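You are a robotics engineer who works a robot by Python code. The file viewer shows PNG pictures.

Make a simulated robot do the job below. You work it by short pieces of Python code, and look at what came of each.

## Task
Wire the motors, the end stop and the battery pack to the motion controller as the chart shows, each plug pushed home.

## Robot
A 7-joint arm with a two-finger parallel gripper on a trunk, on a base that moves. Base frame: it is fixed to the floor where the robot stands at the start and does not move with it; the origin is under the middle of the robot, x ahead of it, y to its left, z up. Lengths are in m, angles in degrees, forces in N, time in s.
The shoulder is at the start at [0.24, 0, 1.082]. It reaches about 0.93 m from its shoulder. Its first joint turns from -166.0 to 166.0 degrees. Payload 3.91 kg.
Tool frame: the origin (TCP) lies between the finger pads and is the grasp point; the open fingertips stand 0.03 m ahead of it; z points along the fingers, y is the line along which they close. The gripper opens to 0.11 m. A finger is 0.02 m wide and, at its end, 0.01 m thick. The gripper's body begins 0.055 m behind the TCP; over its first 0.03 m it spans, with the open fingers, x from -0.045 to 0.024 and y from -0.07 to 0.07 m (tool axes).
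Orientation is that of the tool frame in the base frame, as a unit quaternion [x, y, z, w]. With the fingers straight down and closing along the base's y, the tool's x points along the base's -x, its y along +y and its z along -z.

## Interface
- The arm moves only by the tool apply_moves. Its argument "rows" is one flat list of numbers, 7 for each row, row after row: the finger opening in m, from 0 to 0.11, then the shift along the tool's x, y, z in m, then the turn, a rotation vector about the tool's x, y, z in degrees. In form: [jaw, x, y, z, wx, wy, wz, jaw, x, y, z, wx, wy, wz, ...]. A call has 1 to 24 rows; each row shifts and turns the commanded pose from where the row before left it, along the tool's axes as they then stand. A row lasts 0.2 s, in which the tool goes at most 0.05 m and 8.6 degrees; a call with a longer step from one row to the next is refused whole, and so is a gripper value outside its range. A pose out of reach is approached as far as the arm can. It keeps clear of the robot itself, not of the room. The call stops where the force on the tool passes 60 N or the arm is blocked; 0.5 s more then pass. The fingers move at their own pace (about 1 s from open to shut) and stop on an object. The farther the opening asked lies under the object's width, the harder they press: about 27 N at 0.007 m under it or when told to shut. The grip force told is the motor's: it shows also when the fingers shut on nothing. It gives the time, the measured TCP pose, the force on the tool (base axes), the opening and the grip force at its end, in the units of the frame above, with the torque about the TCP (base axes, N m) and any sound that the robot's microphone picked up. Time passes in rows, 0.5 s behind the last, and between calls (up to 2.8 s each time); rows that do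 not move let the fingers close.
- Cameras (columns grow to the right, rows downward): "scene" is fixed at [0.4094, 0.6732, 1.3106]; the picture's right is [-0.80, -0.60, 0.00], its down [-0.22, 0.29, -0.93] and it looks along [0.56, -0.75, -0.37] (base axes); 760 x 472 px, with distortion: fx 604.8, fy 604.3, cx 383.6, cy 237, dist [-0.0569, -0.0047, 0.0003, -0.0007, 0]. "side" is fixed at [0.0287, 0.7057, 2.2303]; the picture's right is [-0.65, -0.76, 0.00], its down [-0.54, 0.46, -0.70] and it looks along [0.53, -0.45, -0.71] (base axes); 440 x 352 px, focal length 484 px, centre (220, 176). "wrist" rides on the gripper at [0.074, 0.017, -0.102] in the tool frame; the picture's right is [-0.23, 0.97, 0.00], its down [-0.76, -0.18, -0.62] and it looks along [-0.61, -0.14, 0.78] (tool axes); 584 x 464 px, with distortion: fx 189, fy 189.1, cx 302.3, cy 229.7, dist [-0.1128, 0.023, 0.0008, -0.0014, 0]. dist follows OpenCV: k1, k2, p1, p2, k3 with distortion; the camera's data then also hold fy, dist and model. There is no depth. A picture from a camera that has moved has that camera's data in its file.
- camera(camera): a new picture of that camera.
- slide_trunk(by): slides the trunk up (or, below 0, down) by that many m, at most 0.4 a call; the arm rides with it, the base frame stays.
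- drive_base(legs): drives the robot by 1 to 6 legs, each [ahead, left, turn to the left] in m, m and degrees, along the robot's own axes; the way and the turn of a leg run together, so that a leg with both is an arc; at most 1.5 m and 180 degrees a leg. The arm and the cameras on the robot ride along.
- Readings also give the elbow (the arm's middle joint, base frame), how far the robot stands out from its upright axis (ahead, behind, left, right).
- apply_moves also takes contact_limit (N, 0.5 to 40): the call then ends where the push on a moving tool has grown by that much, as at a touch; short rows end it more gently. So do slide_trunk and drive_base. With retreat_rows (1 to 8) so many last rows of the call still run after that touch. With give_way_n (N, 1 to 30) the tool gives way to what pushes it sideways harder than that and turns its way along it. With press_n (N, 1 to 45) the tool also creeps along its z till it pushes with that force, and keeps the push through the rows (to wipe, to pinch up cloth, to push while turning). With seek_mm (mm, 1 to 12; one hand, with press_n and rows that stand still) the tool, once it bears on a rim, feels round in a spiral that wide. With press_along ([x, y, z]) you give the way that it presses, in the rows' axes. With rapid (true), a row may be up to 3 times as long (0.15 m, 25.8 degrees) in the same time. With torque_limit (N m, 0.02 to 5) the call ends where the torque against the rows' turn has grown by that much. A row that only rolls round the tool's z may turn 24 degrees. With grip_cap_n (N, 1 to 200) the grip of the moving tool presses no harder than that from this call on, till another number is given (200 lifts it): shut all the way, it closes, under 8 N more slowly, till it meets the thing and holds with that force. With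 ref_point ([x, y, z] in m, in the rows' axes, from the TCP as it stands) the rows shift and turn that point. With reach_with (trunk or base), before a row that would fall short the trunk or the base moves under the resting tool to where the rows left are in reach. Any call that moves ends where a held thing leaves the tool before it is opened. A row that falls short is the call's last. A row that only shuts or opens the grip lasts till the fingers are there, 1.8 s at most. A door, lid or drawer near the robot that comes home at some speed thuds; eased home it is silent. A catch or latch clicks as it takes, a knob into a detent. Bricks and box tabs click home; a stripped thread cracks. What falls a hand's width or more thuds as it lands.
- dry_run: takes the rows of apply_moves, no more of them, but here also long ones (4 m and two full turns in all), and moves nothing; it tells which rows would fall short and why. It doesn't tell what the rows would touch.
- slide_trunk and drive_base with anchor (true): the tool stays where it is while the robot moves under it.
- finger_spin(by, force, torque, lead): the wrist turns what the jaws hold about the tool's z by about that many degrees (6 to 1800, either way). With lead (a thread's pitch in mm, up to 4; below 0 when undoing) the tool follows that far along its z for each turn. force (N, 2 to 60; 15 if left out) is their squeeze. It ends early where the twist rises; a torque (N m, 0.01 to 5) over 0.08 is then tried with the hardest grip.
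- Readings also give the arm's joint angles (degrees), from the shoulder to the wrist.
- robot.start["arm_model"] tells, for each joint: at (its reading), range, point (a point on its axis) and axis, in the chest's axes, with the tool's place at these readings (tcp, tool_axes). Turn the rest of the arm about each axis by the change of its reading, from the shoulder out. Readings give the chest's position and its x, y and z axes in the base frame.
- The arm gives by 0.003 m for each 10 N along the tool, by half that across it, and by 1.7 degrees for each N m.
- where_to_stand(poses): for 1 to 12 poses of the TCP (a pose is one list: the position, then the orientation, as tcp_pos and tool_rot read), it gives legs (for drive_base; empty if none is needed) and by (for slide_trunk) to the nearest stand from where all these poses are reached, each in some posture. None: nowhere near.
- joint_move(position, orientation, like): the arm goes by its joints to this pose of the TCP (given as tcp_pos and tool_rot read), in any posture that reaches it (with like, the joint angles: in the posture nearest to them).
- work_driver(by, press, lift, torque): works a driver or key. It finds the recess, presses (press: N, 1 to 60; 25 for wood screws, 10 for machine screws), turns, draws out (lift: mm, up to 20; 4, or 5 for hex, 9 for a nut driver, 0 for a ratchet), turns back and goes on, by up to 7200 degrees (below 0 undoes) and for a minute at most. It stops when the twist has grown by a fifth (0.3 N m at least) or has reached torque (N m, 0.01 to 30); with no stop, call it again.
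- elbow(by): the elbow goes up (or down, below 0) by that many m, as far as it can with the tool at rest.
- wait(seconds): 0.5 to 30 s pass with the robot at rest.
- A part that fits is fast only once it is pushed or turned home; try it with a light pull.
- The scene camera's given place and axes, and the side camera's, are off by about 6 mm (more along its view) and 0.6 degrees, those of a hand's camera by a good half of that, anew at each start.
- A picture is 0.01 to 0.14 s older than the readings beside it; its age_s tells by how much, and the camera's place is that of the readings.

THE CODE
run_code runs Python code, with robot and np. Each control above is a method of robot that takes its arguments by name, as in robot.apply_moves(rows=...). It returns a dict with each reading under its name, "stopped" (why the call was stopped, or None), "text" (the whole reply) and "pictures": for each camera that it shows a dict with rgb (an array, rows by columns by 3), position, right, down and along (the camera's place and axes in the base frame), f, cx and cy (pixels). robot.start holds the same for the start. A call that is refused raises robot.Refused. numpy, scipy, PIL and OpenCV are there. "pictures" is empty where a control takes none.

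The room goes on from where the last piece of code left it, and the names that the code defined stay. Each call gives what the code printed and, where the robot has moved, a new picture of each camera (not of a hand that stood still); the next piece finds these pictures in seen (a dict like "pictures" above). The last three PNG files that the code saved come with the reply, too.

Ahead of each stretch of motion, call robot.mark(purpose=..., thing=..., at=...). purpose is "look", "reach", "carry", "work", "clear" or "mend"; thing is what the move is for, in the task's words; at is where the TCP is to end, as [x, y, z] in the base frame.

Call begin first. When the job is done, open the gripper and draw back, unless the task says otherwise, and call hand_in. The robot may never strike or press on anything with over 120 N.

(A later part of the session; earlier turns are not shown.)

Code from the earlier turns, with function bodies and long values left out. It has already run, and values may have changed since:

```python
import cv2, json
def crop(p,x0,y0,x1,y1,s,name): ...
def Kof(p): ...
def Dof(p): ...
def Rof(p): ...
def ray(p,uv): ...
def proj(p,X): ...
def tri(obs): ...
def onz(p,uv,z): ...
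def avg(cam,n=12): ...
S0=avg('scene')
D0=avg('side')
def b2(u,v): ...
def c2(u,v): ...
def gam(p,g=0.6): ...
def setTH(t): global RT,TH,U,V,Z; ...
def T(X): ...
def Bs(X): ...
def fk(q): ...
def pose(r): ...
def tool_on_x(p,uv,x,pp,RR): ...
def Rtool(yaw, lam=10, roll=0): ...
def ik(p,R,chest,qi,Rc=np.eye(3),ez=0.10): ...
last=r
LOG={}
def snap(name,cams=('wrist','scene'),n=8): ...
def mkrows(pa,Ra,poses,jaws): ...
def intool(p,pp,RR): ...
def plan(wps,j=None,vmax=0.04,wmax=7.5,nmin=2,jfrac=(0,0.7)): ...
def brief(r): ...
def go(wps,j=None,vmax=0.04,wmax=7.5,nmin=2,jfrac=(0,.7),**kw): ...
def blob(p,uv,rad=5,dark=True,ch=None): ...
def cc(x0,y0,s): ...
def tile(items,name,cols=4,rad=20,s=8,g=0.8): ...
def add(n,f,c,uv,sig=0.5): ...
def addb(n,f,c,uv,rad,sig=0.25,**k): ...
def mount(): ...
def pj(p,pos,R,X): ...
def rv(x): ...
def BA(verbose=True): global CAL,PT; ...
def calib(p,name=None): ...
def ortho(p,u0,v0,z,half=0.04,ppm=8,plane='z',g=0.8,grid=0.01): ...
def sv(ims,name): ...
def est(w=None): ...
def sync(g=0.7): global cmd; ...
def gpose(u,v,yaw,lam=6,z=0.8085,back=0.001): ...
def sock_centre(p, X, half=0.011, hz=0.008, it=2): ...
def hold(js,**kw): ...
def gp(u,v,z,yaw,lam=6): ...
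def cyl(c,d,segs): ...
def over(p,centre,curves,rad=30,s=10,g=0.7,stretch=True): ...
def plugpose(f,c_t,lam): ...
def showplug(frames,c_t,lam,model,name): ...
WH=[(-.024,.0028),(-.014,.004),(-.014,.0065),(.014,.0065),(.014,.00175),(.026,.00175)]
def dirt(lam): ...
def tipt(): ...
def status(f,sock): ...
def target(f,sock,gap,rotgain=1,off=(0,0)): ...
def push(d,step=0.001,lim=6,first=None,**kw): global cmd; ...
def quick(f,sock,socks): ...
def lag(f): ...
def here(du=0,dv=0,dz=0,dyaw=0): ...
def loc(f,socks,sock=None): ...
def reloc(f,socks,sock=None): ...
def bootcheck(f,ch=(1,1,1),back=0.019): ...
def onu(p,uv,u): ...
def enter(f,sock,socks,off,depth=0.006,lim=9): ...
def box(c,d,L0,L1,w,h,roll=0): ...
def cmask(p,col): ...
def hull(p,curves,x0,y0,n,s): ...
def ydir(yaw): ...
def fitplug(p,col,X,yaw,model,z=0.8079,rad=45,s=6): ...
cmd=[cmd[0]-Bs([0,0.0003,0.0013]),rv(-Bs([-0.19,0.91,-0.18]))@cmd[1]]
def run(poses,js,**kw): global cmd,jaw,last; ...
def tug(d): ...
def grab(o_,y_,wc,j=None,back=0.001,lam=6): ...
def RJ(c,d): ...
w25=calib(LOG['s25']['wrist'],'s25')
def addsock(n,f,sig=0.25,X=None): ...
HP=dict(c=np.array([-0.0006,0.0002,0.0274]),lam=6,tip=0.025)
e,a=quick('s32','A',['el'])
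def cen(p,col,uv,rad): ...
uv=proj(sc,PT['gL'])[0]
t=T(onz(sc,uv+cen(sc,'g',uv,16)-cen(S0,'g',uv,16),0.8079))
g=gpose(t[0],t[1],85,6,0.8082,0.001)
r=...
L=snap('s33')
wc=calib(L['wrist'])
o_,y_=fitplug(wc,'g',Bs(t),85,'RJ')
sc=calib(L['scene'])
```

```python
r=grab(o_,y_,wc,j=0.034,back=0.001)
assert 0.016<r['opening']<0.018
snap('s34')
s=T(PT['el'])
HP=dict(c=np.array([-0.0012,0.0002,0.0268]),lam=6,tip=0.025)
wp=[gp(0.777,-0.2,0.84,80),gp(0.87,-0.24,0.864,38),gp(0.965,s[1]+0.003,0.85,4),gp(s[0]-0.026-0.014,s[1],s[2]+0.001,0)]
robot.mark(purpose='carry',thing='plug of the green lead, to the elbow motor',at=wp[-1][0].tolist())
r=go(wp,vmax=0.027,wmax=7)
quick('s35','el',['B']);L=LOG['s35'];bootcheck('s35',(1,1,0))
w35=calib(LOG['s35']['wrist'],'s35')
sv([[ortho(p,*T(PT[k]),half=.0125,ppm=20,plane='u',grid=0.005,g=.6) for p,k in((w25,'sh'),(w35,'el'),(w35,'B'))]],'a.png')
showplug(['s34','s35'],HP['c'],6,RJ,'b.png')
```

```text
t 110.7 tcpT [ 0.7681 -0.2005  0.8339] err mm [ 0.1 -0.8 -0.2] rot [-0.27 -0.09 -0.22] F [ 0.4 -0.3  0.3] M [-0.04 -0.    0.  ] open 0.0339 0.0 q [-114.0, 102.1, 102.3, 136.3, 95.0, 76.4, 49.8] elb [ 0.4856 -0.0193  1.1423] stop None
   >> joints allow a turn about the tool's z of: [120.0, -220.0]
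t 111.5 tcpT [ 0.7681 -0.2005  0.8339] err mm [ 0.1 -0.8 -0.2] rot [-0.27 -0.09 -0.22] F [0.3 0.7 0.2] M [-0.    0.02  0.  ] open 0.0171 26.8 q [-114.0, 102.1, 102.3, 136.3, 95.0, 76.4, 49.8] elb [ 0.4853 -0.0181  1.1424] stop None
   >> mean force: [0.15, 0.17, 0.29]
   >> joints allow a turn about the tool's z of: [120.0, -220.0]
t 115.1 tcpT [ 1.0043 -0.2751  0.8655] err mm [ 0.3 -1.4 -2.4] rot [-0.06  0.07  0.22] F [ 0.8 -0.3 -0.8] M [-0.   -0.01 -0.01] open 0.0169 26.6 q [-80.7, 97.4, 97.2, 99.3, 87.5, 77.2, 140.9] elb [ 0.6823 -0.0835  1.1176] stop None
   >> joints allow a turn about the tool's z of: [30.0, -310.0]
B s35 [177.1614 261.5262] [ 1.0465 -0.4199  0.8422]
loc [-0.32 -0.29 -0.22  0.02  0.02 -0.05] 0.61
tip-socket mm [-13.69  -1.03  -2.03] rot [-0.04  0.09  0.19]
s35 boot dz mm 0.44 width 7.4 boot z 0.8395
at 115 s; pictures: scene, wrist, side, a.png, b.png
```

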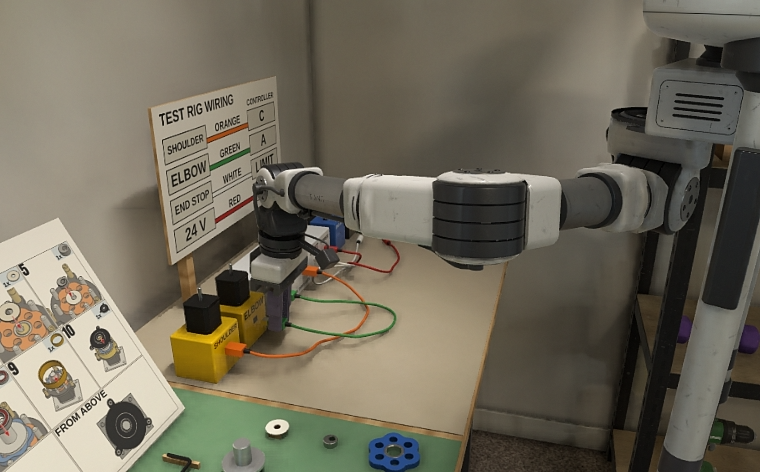

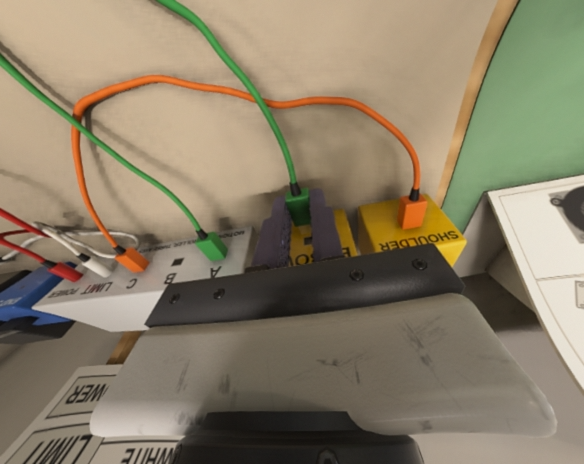

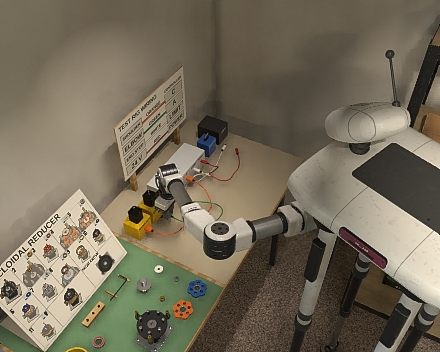

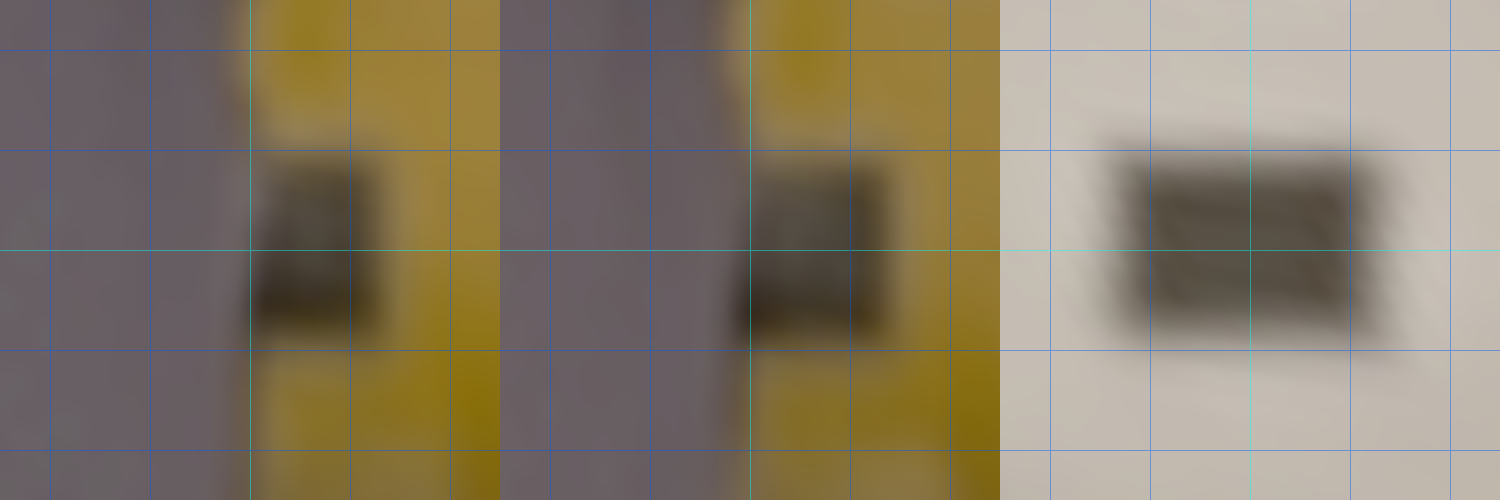

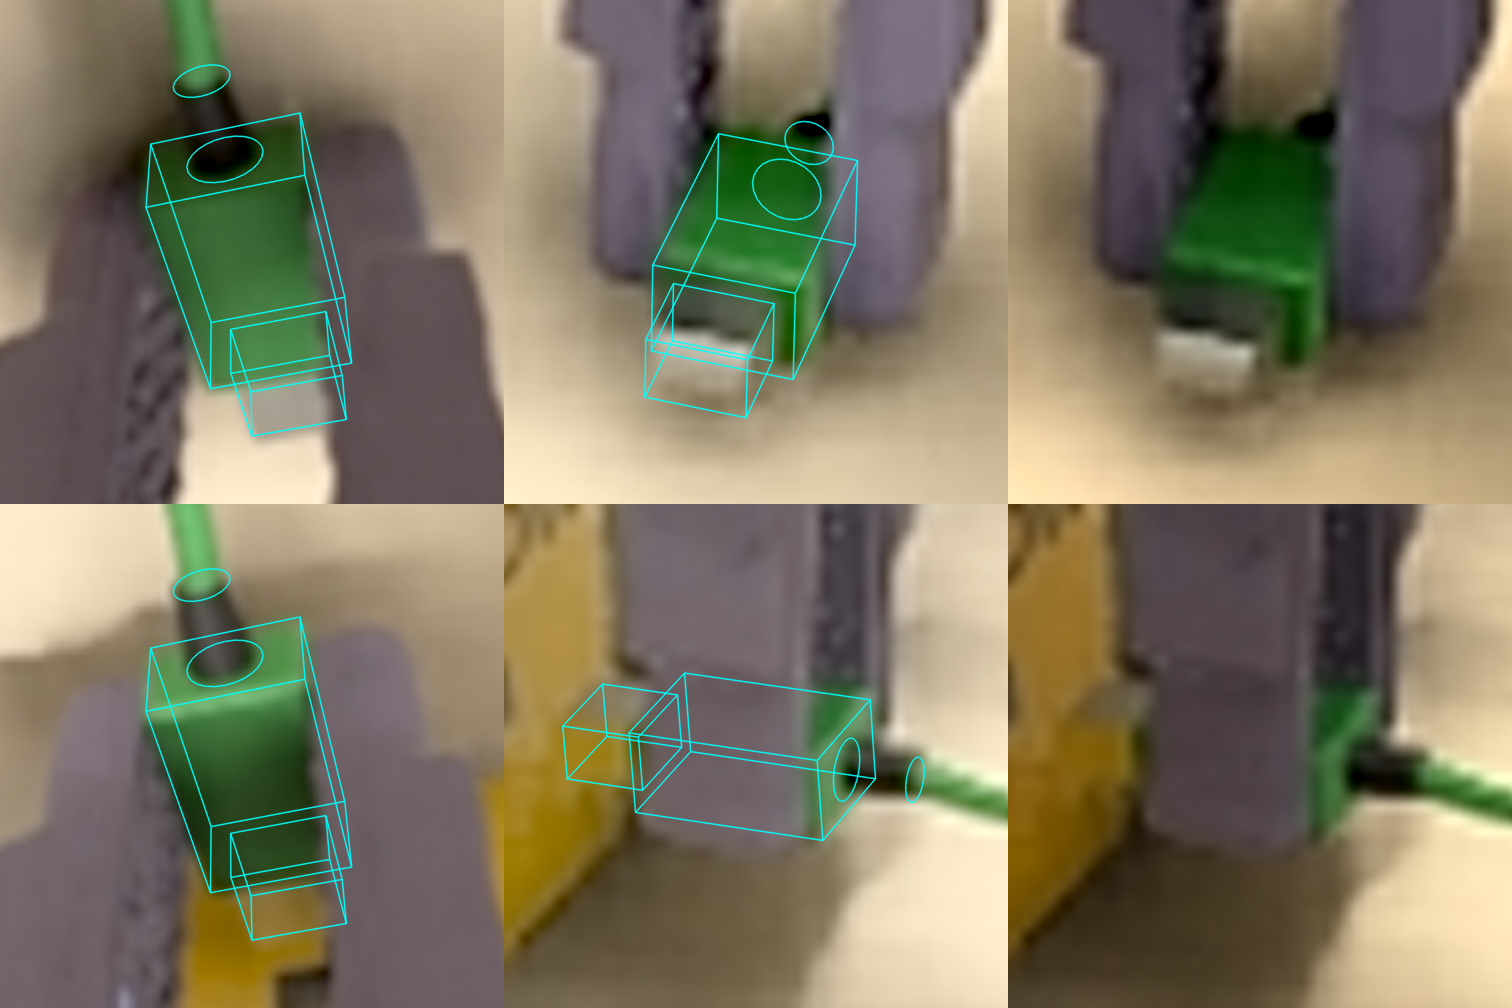

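```python
HP=dict(c=np.array([-0.0007,0.0002,0.0259]),lam=6,tip=0.025)
THING='plug of the green lead, into the elbow motor'
r,e=enter('s35','el',['B'],(0.0,0.5))
if e[0]>2.5 and not r['stopped']:
    r=push((10-e[0])*1e-3+0.0035,lim=15)
    quick('s36','el',['B']);bootcheck('s36',(1,1,0))
    showplug(['s35b','s36'],HP['c'],6,RJ,'b.png')
else: showplug(['s35a','s35b'],HP['c'],6,RJ,'b.png')
```

```text
tip-socket mm [-14.28  -1.03  -1.18] rot [-0.04  0.09  0.19]
t 116.2 tcpT [ 1.014  -0.2726  0.87  ] err mm [-0.3 -0.   0.5] rot [-0.16  0.29 -0.18] F [ 0.8 -0.2 -0.4] M [0.01 0.02 0.  ] open 0.0167 26.6 q [-79.6, 97.3, 97.0, 97.1, 87.1, 77.5, 142.5] elb [ 0.6877 -0.0845  1.1197] stop None
   >> joints allow a turn about the tool's z of: [30.0, -320.0]
B s35a [172.4509 255.0927] [ 1.0465 -0.4223  0.8407]
loc [-0.26  0.07 -0.43  0.05  0.04 -0.02] 0.65
tip-socket mm [-4.76  0.26  1.73] rot [-0.05  0.13 -0.38]
s35a boot dz mm -0.29 width 7.1 boot z 0.8426
tip-socket mm [-4.76  0.26  1.73] rot [-0.05  0.13 -0.38]
t 118.4 tcpT [ 1.0227 -0.2723  0.867 ] err mm [-2.4  0.6 -1.3] rot [-0.12  0.51 -0.18] F [-5.7  0.  -0.6] M [ 0.02  0.13 -0.01] open 0.0167 27.4 q [-78.2, 96.9, 97.2, 94.7, 86.8, 77.7, 143.5] elb [ 0.6934 -0.0912  1.1149] stop None
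   >> joints allow a turn about the tool's z of: [20.0, -320.0]
B s35b [166.6847 251.3593] [ 1.0465 -0.4201  0.8407]
loc [-0.27 -0.69  0.31 -0.05 -0.01 -0.07] 1.53
tip-socket mm [ 3.51  0.41 -0.04] rot [-0.17  0.44 -0.42]
s35b boot dz mm -0.13 width 6.9 boot z 0.8412
t 120.7 tcpT [ 1.0289 -0.2737  0.8685] err mm [-6.1 -0.9  0.2] rot [-0.12  1.09 -0.29] F [-18.2  -1.6   1.7] M [-0.01  0.36 -0.06] open 0.0167 27.2 q [-76.9, 96.8, 97.3, 92.5, 86.3, 78.4, 144.6] elb [ 0.6984 -0.0946  1.1121] stop None
   >> joints allow a turn about the tool's z of: [20.0, -320.0]
   >> heard: snap
B s36 [162.2468 247.512 ] [ 1.0465 -0.4237  0.8395]
loc [ 0.1   0.49 -0.36  0.05  0.02  0.04] 0.89
tip-socket mm [9.97 0.3  0.24] rot [-0.02  1.01 -0.46]
s36 boot dz mm -0.46 width 6.8 boot z 0.8416
at 121 s; pictures: scene, wrist, side, b.png
```

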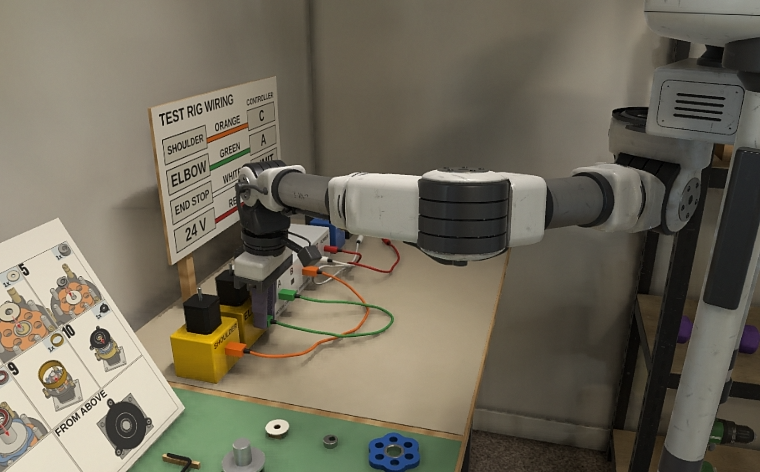

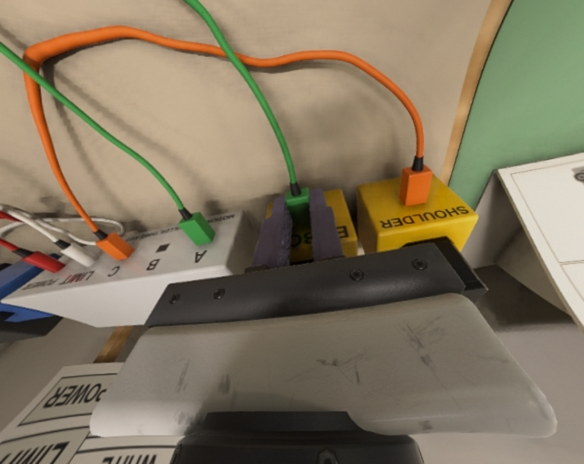

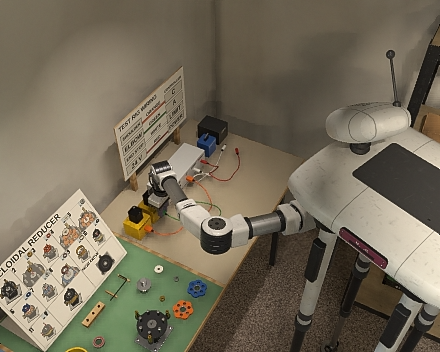

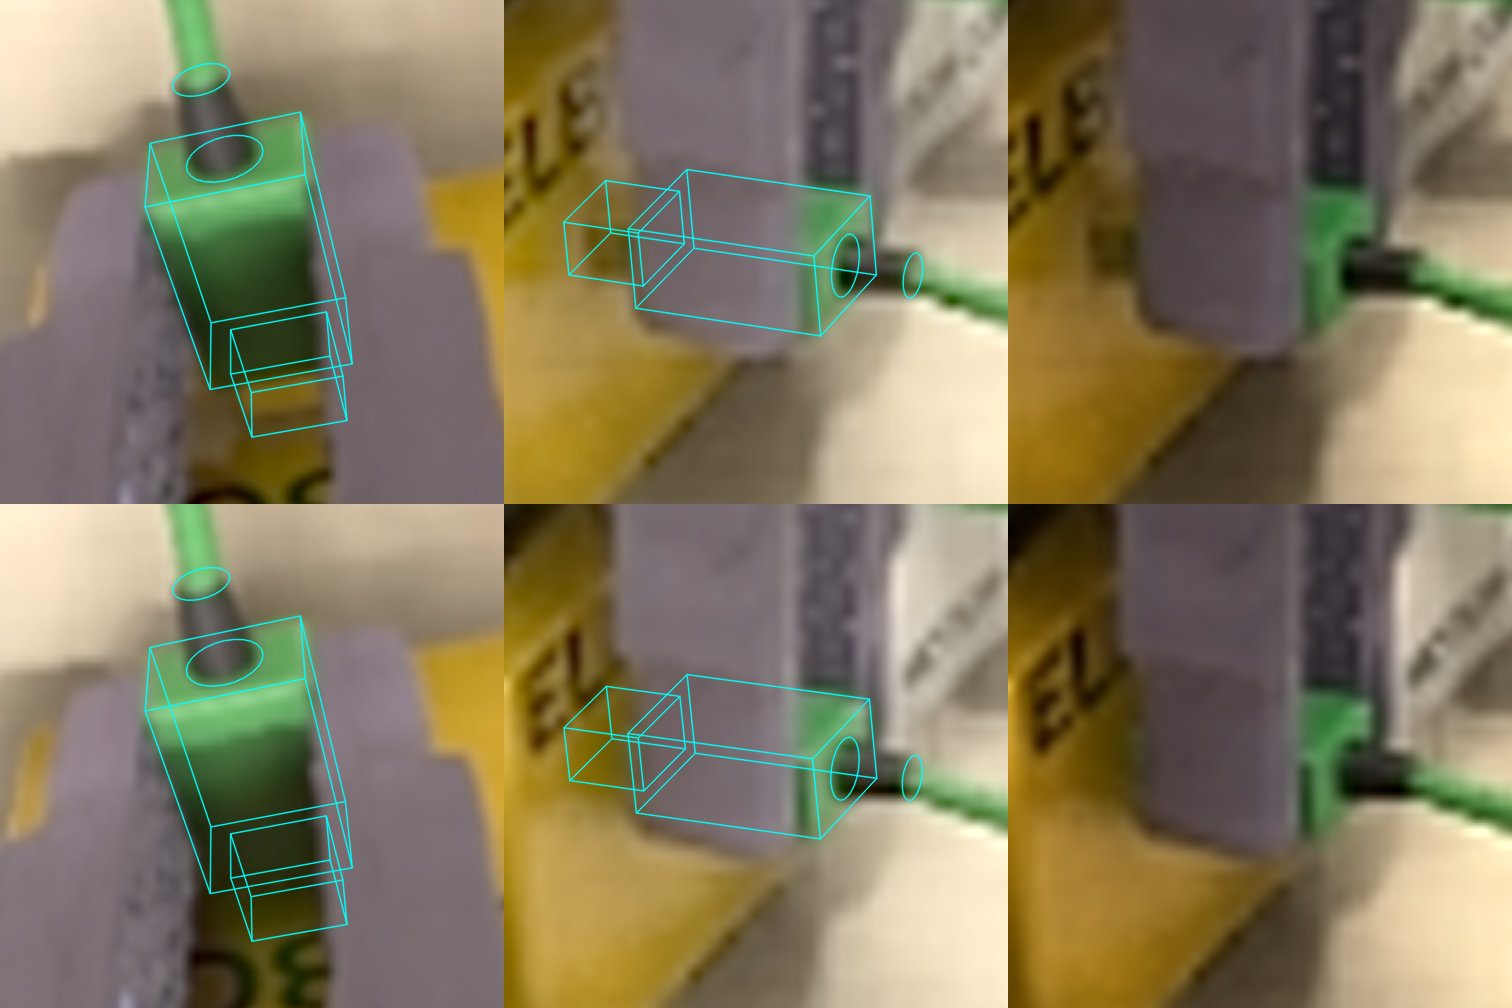

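```python
r=tug(0.0085)
e,a=quick('s37','el',['B']);LOG['s37']['side']=avg('side')
w17=calib(LOG['s17']['wrist'],'s17');w18=calib(LOG['s18']['wrist']);w28=calib(LOG['s28']['wrist']);w22=calib(LOG['s22']['wrist'],'s22')
sv([[ortho(p,0.99,-0.73,0.8082,half=.07,ppm=5) for p in (w17,w18)],[ortho(p,0.99,-0.73,0.8082,half=.07,ppm=5) for p in (w28,calib(LOG['s37']['side']))]],'a.png')
w14=calib(LOG['s14']['wrist'],'s14')
sv([[ortho(p,1.0466,-0.735,0.85,half=.1,ppm=3.8,plane='u',g=.5) for p in (w14,calib(LOG['s28']['scene']))]],'b.png')
```

```text
t 121.8 tcpT [ 1.0278 -0.2736  0.8667] err mm [ 1.3 -0.8 -1.6] rot [-0.13 -0.19 -0.16] F [ 5.6 -1.5 -0.9] M [-0.04 -0.09 -0.09] open 0.0167 27.1 q [-77.9, 96.9, 97.2, 94.1, 87.3, 77.2, 143.7] elb [ 0.6953 -0.0922  1.116 ] stop None
   >> mean force: [3.8, 0.82, -0.77]
   >> joints allow a turn about the tool's z of: [20.0, -320.0]
meanF [ 3.8415 -0.5963 -0.77  ]
B s37 [162.0656 247.436 ] [ 1.0465 -0.4223  0.8415]
loc [ 0.04  0.36 -0.31  0.04  0.02  0.02] 0.52
tip-socket mm [10.19 -0.05 -0.07] rot [-0.09 -0.27 -0.37]
at 122 s; pictures: scene, wrist, side, a.png, b.png
```

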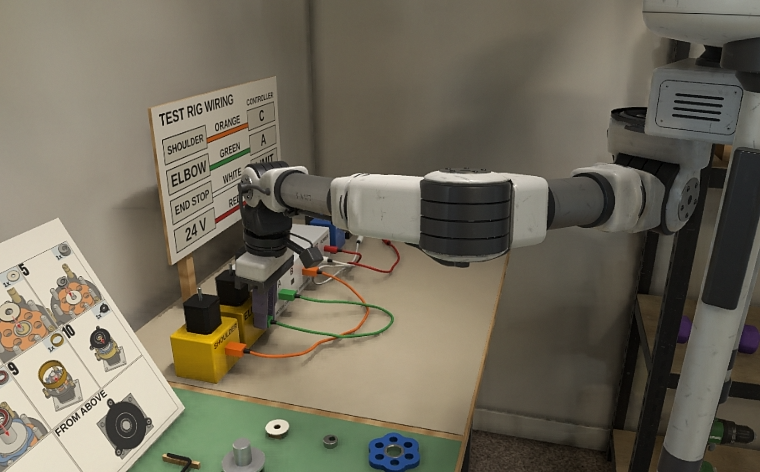

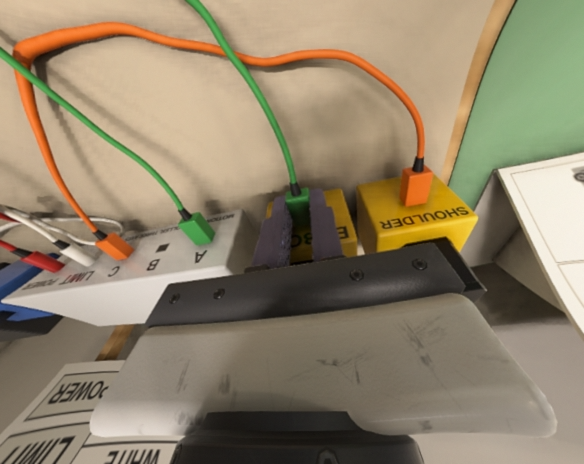

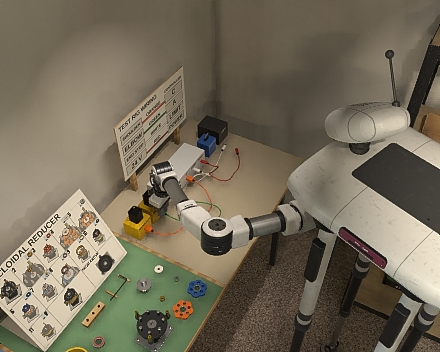

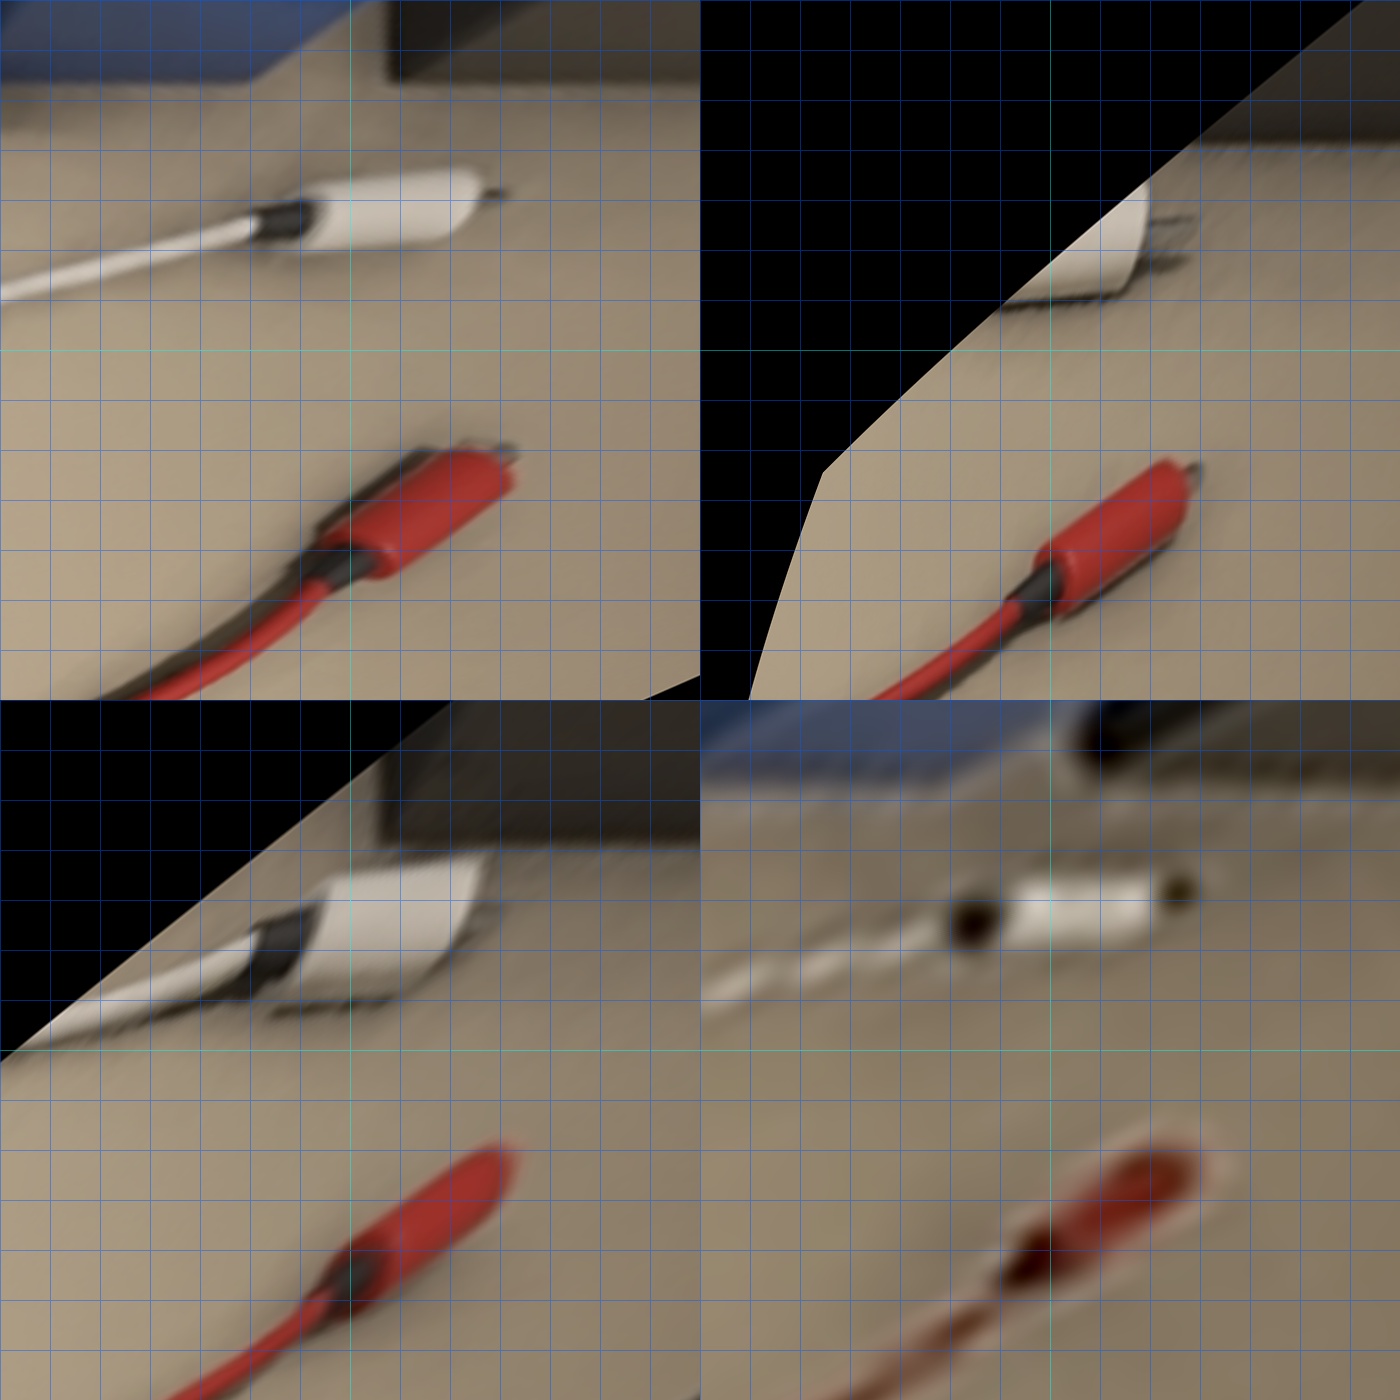

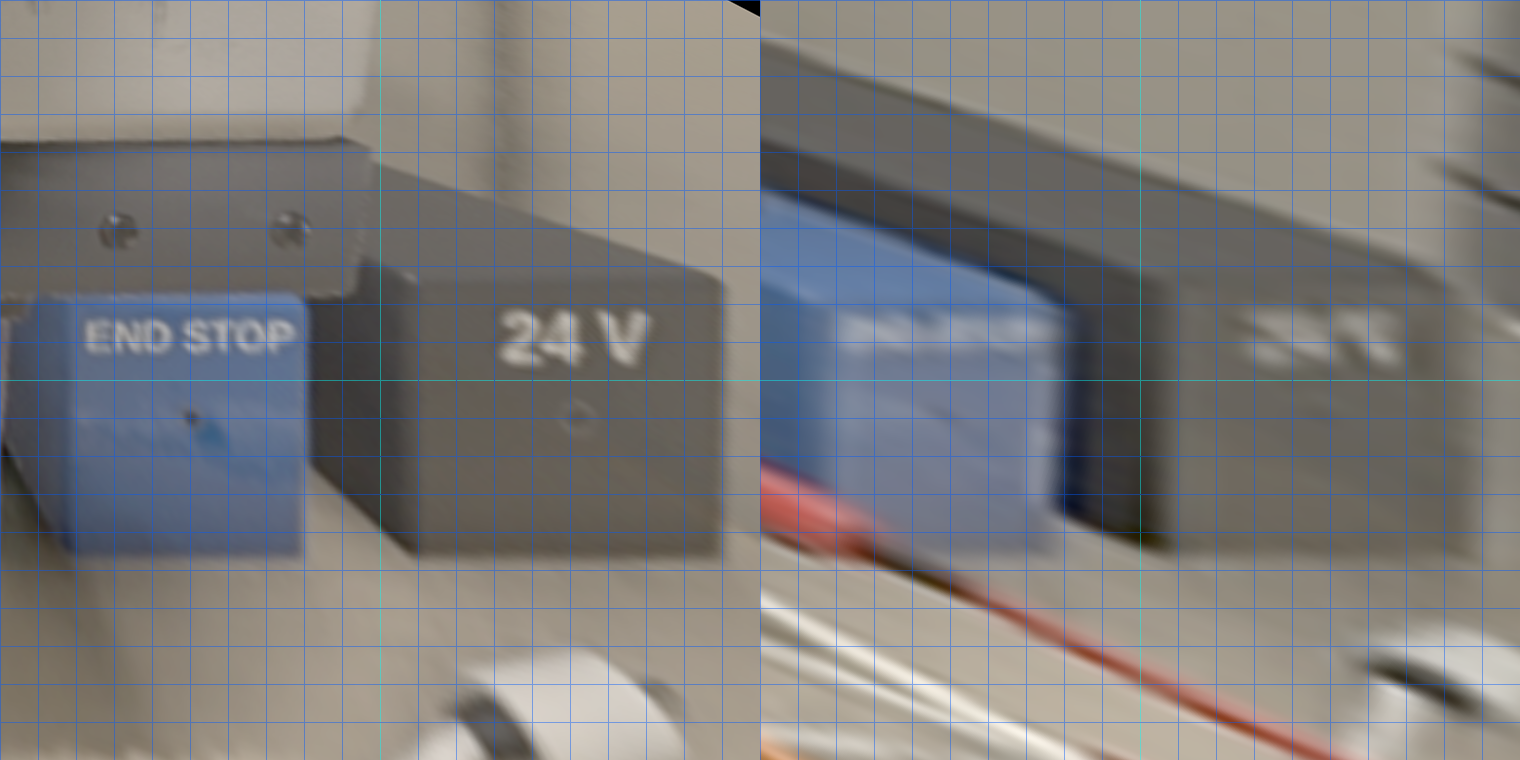

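```python
Sc=calib(S0);Dc=calib(D0);cS=cc(270,180,9)
w21=calib(LOG['s21']['wrist'],'s21');w31=calib(LOG['s31']['wrist'],'s31')
X1=tri([(Sc,cS(540,232)),(Dc,c2(587,199))])[0];X2=tri([(Sc,cS(492,298)),(Dc,c2(568,224))])[0];print(T(X1),T(X2))
sv([[over(p,(X1+X2)/2,[np.array([X1,X2])],rad,s_) for p,rad,s_ in((Sc,18,14),(Dc,12,21),(w21,36,7))]],'a.png')
for nm,(u_,v_),yaws in [('wR',(1.011,-0.74),(-50,-54,-57,-60,-64)),('rR',(0.956,-0.742),(-50,-55,-58))]:
  for yw in yaws:
    wp=[here(-0.012,0,0.03),gp(0.97,-0.5,0.89,-25),gp(u_,v_,0.86,yw),gp(u_,v_,0.8082,yw)]
    print(nm,yw,robot.dry_run(rows=mkrows(*cmd,wp,[.04]*4))['text'][:170])
print(robot.dry_run(rows=mkrows(*cmd,[gp(1.04,-0.787,0.841,0)],[.04]))['text'])
print(last['robot x, y, heading'],T(last['chest position']))
```

```text
[ 1.0733 -0.6937  0.8973] [ 1.0791 -0.6757  0.8855]
wR -50 every row is in reach
wR -54 every row is in reach
wR -57 every row is in reach
wR -60 every row is in reach
wR -64 would fall short: row 3, 4 (row 3: joint 7 at its end (1 is at the shoulder); short by 0.015 m and 3.0 degrees; another posture of the arm reaches the last pose; with rea
rR -50 every row is in reach
rR -55 every row is in reach
rR -58 every row is in reach
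every row is in reach
[0.3328, -0.1813, 0.3] [ 0.3793 -0.3377  1.0766]
at 122 s; pictures: scene, wrist, side, a.png
```

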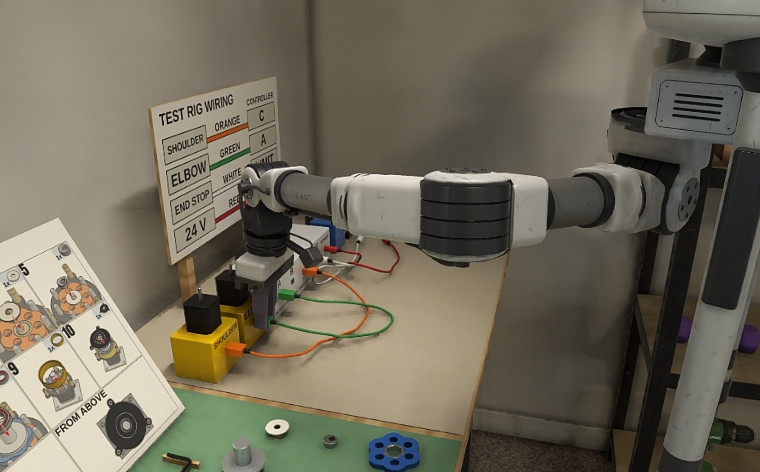

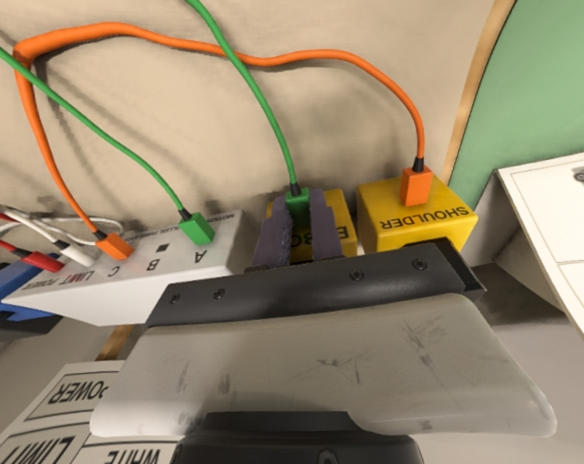

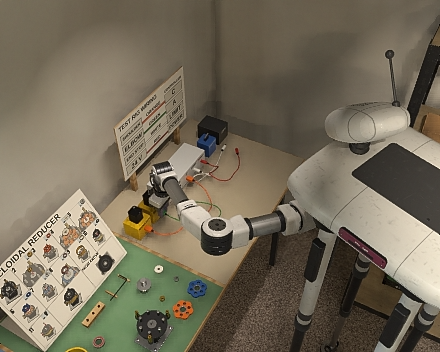

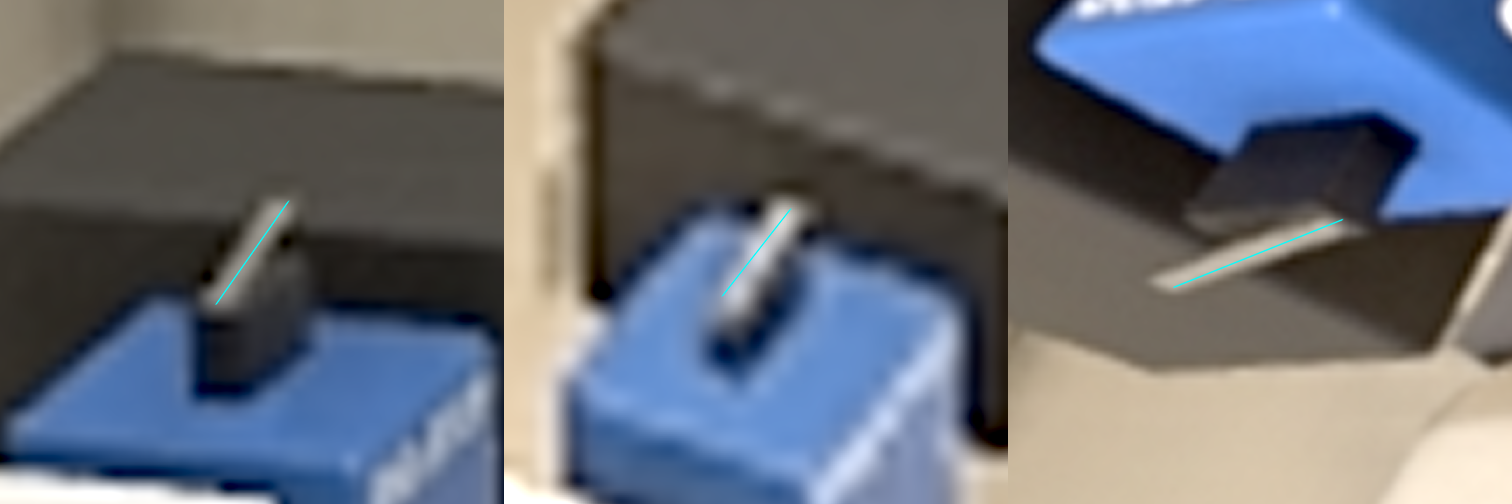

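```python
YW=-59;d_=np.array([np.cos(np.radians(YW)),np.sin(np.radians(YW))]);n_=np.array([-d_[1],d_[0]])
Pw=np.array([1.0175,-0.7365]);H=Pw-0.0095*n_
g=gp(H[0],H[1],0.8085,YW)
robot.mark(purpose='clear',thing='plug of the green lead',at=here(-0.012,0,0.03)[0].tolist())
hold([0.038])
robot.mark(purpose='reach',thing='other plug of the white lead',at=g[0].tolist())
r=go([here(-0.012,0,0.03),gp(0.975,-0.40,0.888,-12),gp(0.975,-0.62,0.888,-42),gp(H[0]-0.014,H[1]+0.008,0.86,YW+2),gp(H[0]-0.003,H[1],0.828,YW)],j=0.05,jfrac=(0.3,1),vmax=0.035,wmax=7.5)
L=snap('s38');sync(0.5);wc=calib(L['wrist']);sc=calib(L['scene'])
sv([[ortho(wc,*Pw,0.8085,half=.05,ppm=7),ortho(wc,1.0466,-0.685,0.8408,half=.05,ppm=7,plane='u')]],'a.png')
sv([[over(wc,Bs([*Pw,.8085]),cyl(Bs([*Pw,.8085]),ydir(-83.5),WH),36,7),over(sc,PT['el']-U*.01,RJ(PT['el']-U*0.014,U),21,12),over(sc,PT['el']-U*.01,[],21,12,1)]],'b.png')
```

```text
t 123.0 tcpT [ 1.028  -0.2735  0.8667] err mm [ 1.5 -0.6 -1.6] rot [-0.25 -0.17 -0.16] F [0.2 0.2 0.1] M [ 0.01 -0.03 -0.01] open 0.0376 0.1 q [-77.8, 96.8, 97.2, 94.0, 87.3, 77.1, 143.8] elb [ 0.696  -0.0889  1.1145] stop None
   >> mean force: [0.01, -0.05, 0.23]
   >> joints allow a turn about the tool's z of: [20.0, -320.0]
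t 126.8 tcpT [ 1.0031 -0.7389  0.8538] err mm [-1.8  0.2 -0.1] rot [0.27 0.14 0.01] F [ 1.  -0.7 -0.8] M [ 0.03  0.01 -0.02] open 0.0499 0.0 q [-22.2, 92.7, 96.7, 71.2, 86.3, 78.7, 169.6] elb [ 0.8337 -0.397   1.0881] stop None
   >> joints allow a turn about the tool's z of: [0.0, -340.0]
sync mm [-2.5  -0.44 -0.47] deg [ 0.18  0.12 -0.04]
at 127 s; pictures: scene, wrist, side, a.png, b.png
```

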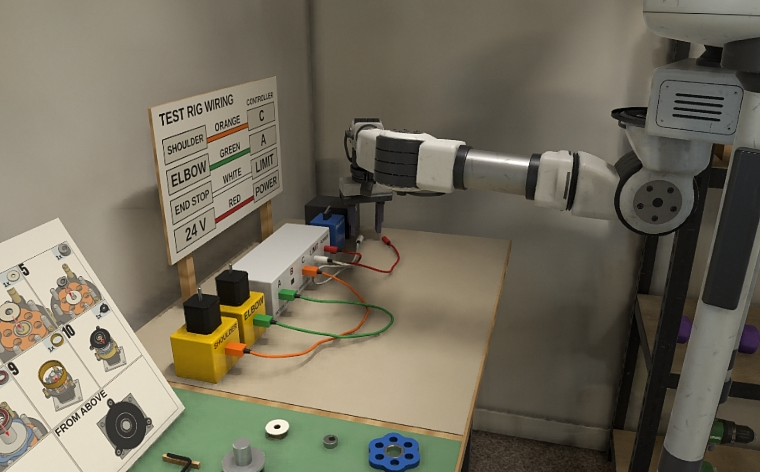

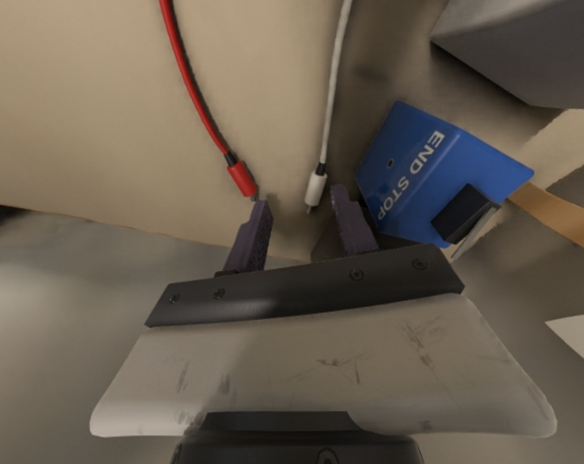

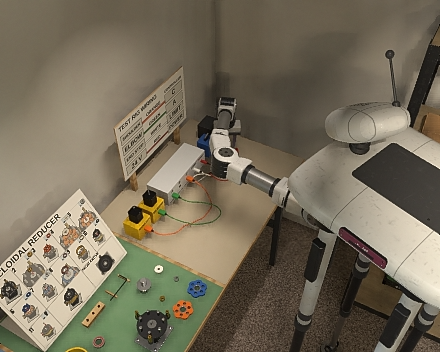

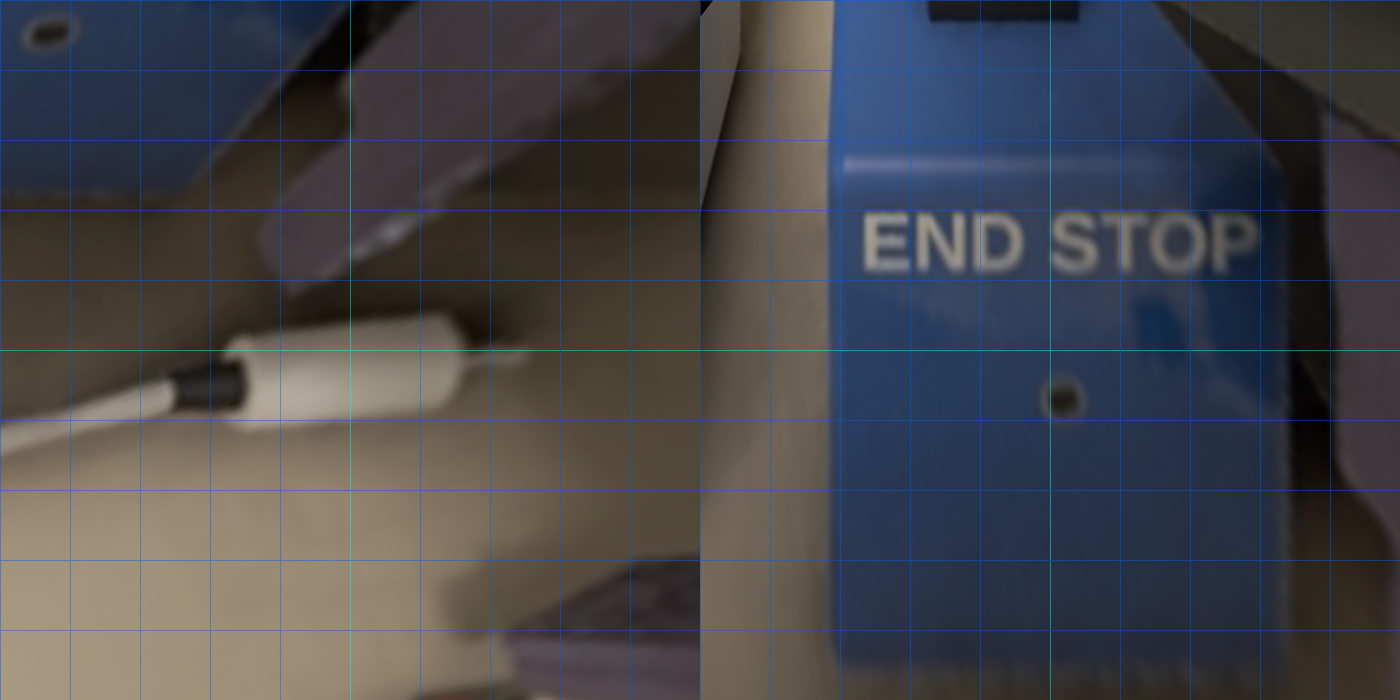

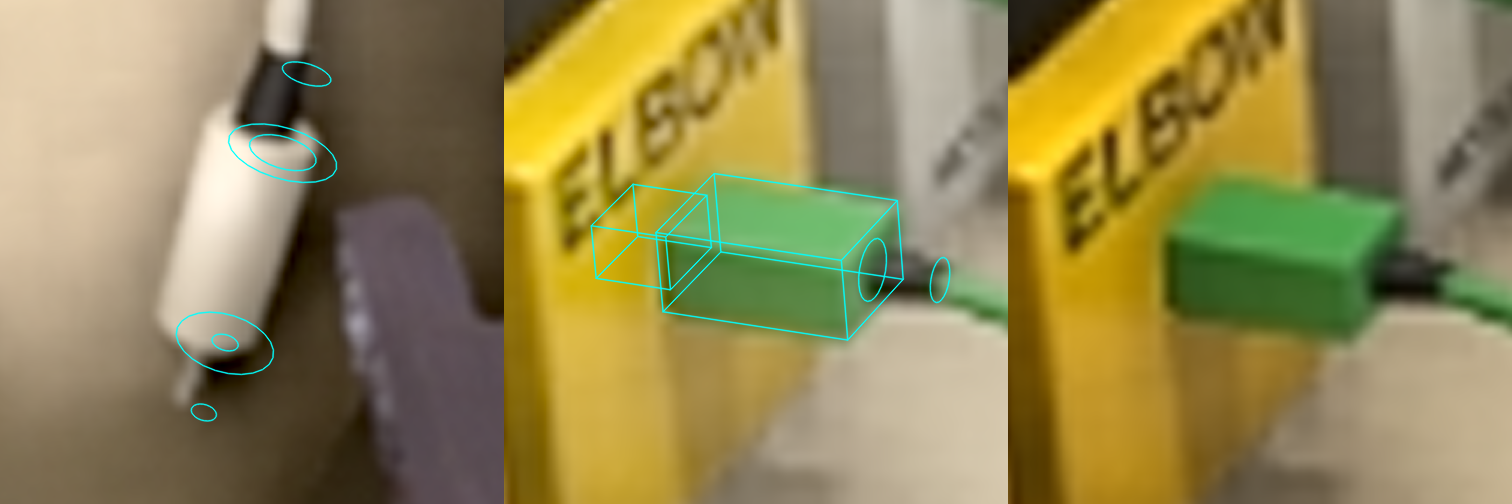

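```python
Pw=np.array([1.0145,-0.735]);H=Pw-0.009*n_;dd=T(cmd[0]-wc['tool'][0]);print(dd)
fitplug(wc,'r',Bs([0.954,-0.741,0.808]),-55,'RD')
g=gp(H[0]+dd[0],H[1]+dd[1],0.8084,YW)
r=go([g],vmax=0.004,contact_limit=3)
assert not r['stopped']
L=snap('s39')
hold([0.019])
L=snap('s40')
HP=dict(c=np.array([-0.001,0.0002,0.0262]),lam=6,tip=0.026)
showplug(['s39','s40'],HP['c'],6,WH,'b.png')
```

```text
[0.0019 0.0009 0.0006]
fit r [ 0.9539 -0.7432  0.8079] -53.2
t 128.6 tcpT [ 1.0087 -0.7372  0.8344] err mm [ 1.4 -0.7  0.1] rot [-0.04 -0.04  0.15] F [-0.  -0.1  0.3] M [-0.02 -0.02  0.03] open 0.0499 0.2 q [-22.1, 91.2, 97.7, 70.4, 87.4, 77.2, 170.2] elb [ 0.834  -0.3999  1.0791] stop None
   >> joints allow a turn about the tool's z of: [0.0, -340.0]
t 129.6 tcpT [ 1.0089 -0.7372  0.8346] err mm [ 1.6 -0.8  0.3] rot [ 0.05 -0.12  0.01] F [ 0.1 -0.8 -0.8] M [-0.01 -0.03 -0.02] open 0.0189 1.1 q [-22.1, 91.2, 97.7, 70.4, 87.4, 77.2, 170.2] elb [ 0.834  -0.3999  1.0791] stop None
   >> mean force: [0.22, 0.13, 0.77]
   >> joints allow a turn about the tool's z of: [0.0, -340.0]
at 130 s; pictures: scene, wrist, side, b.png
```

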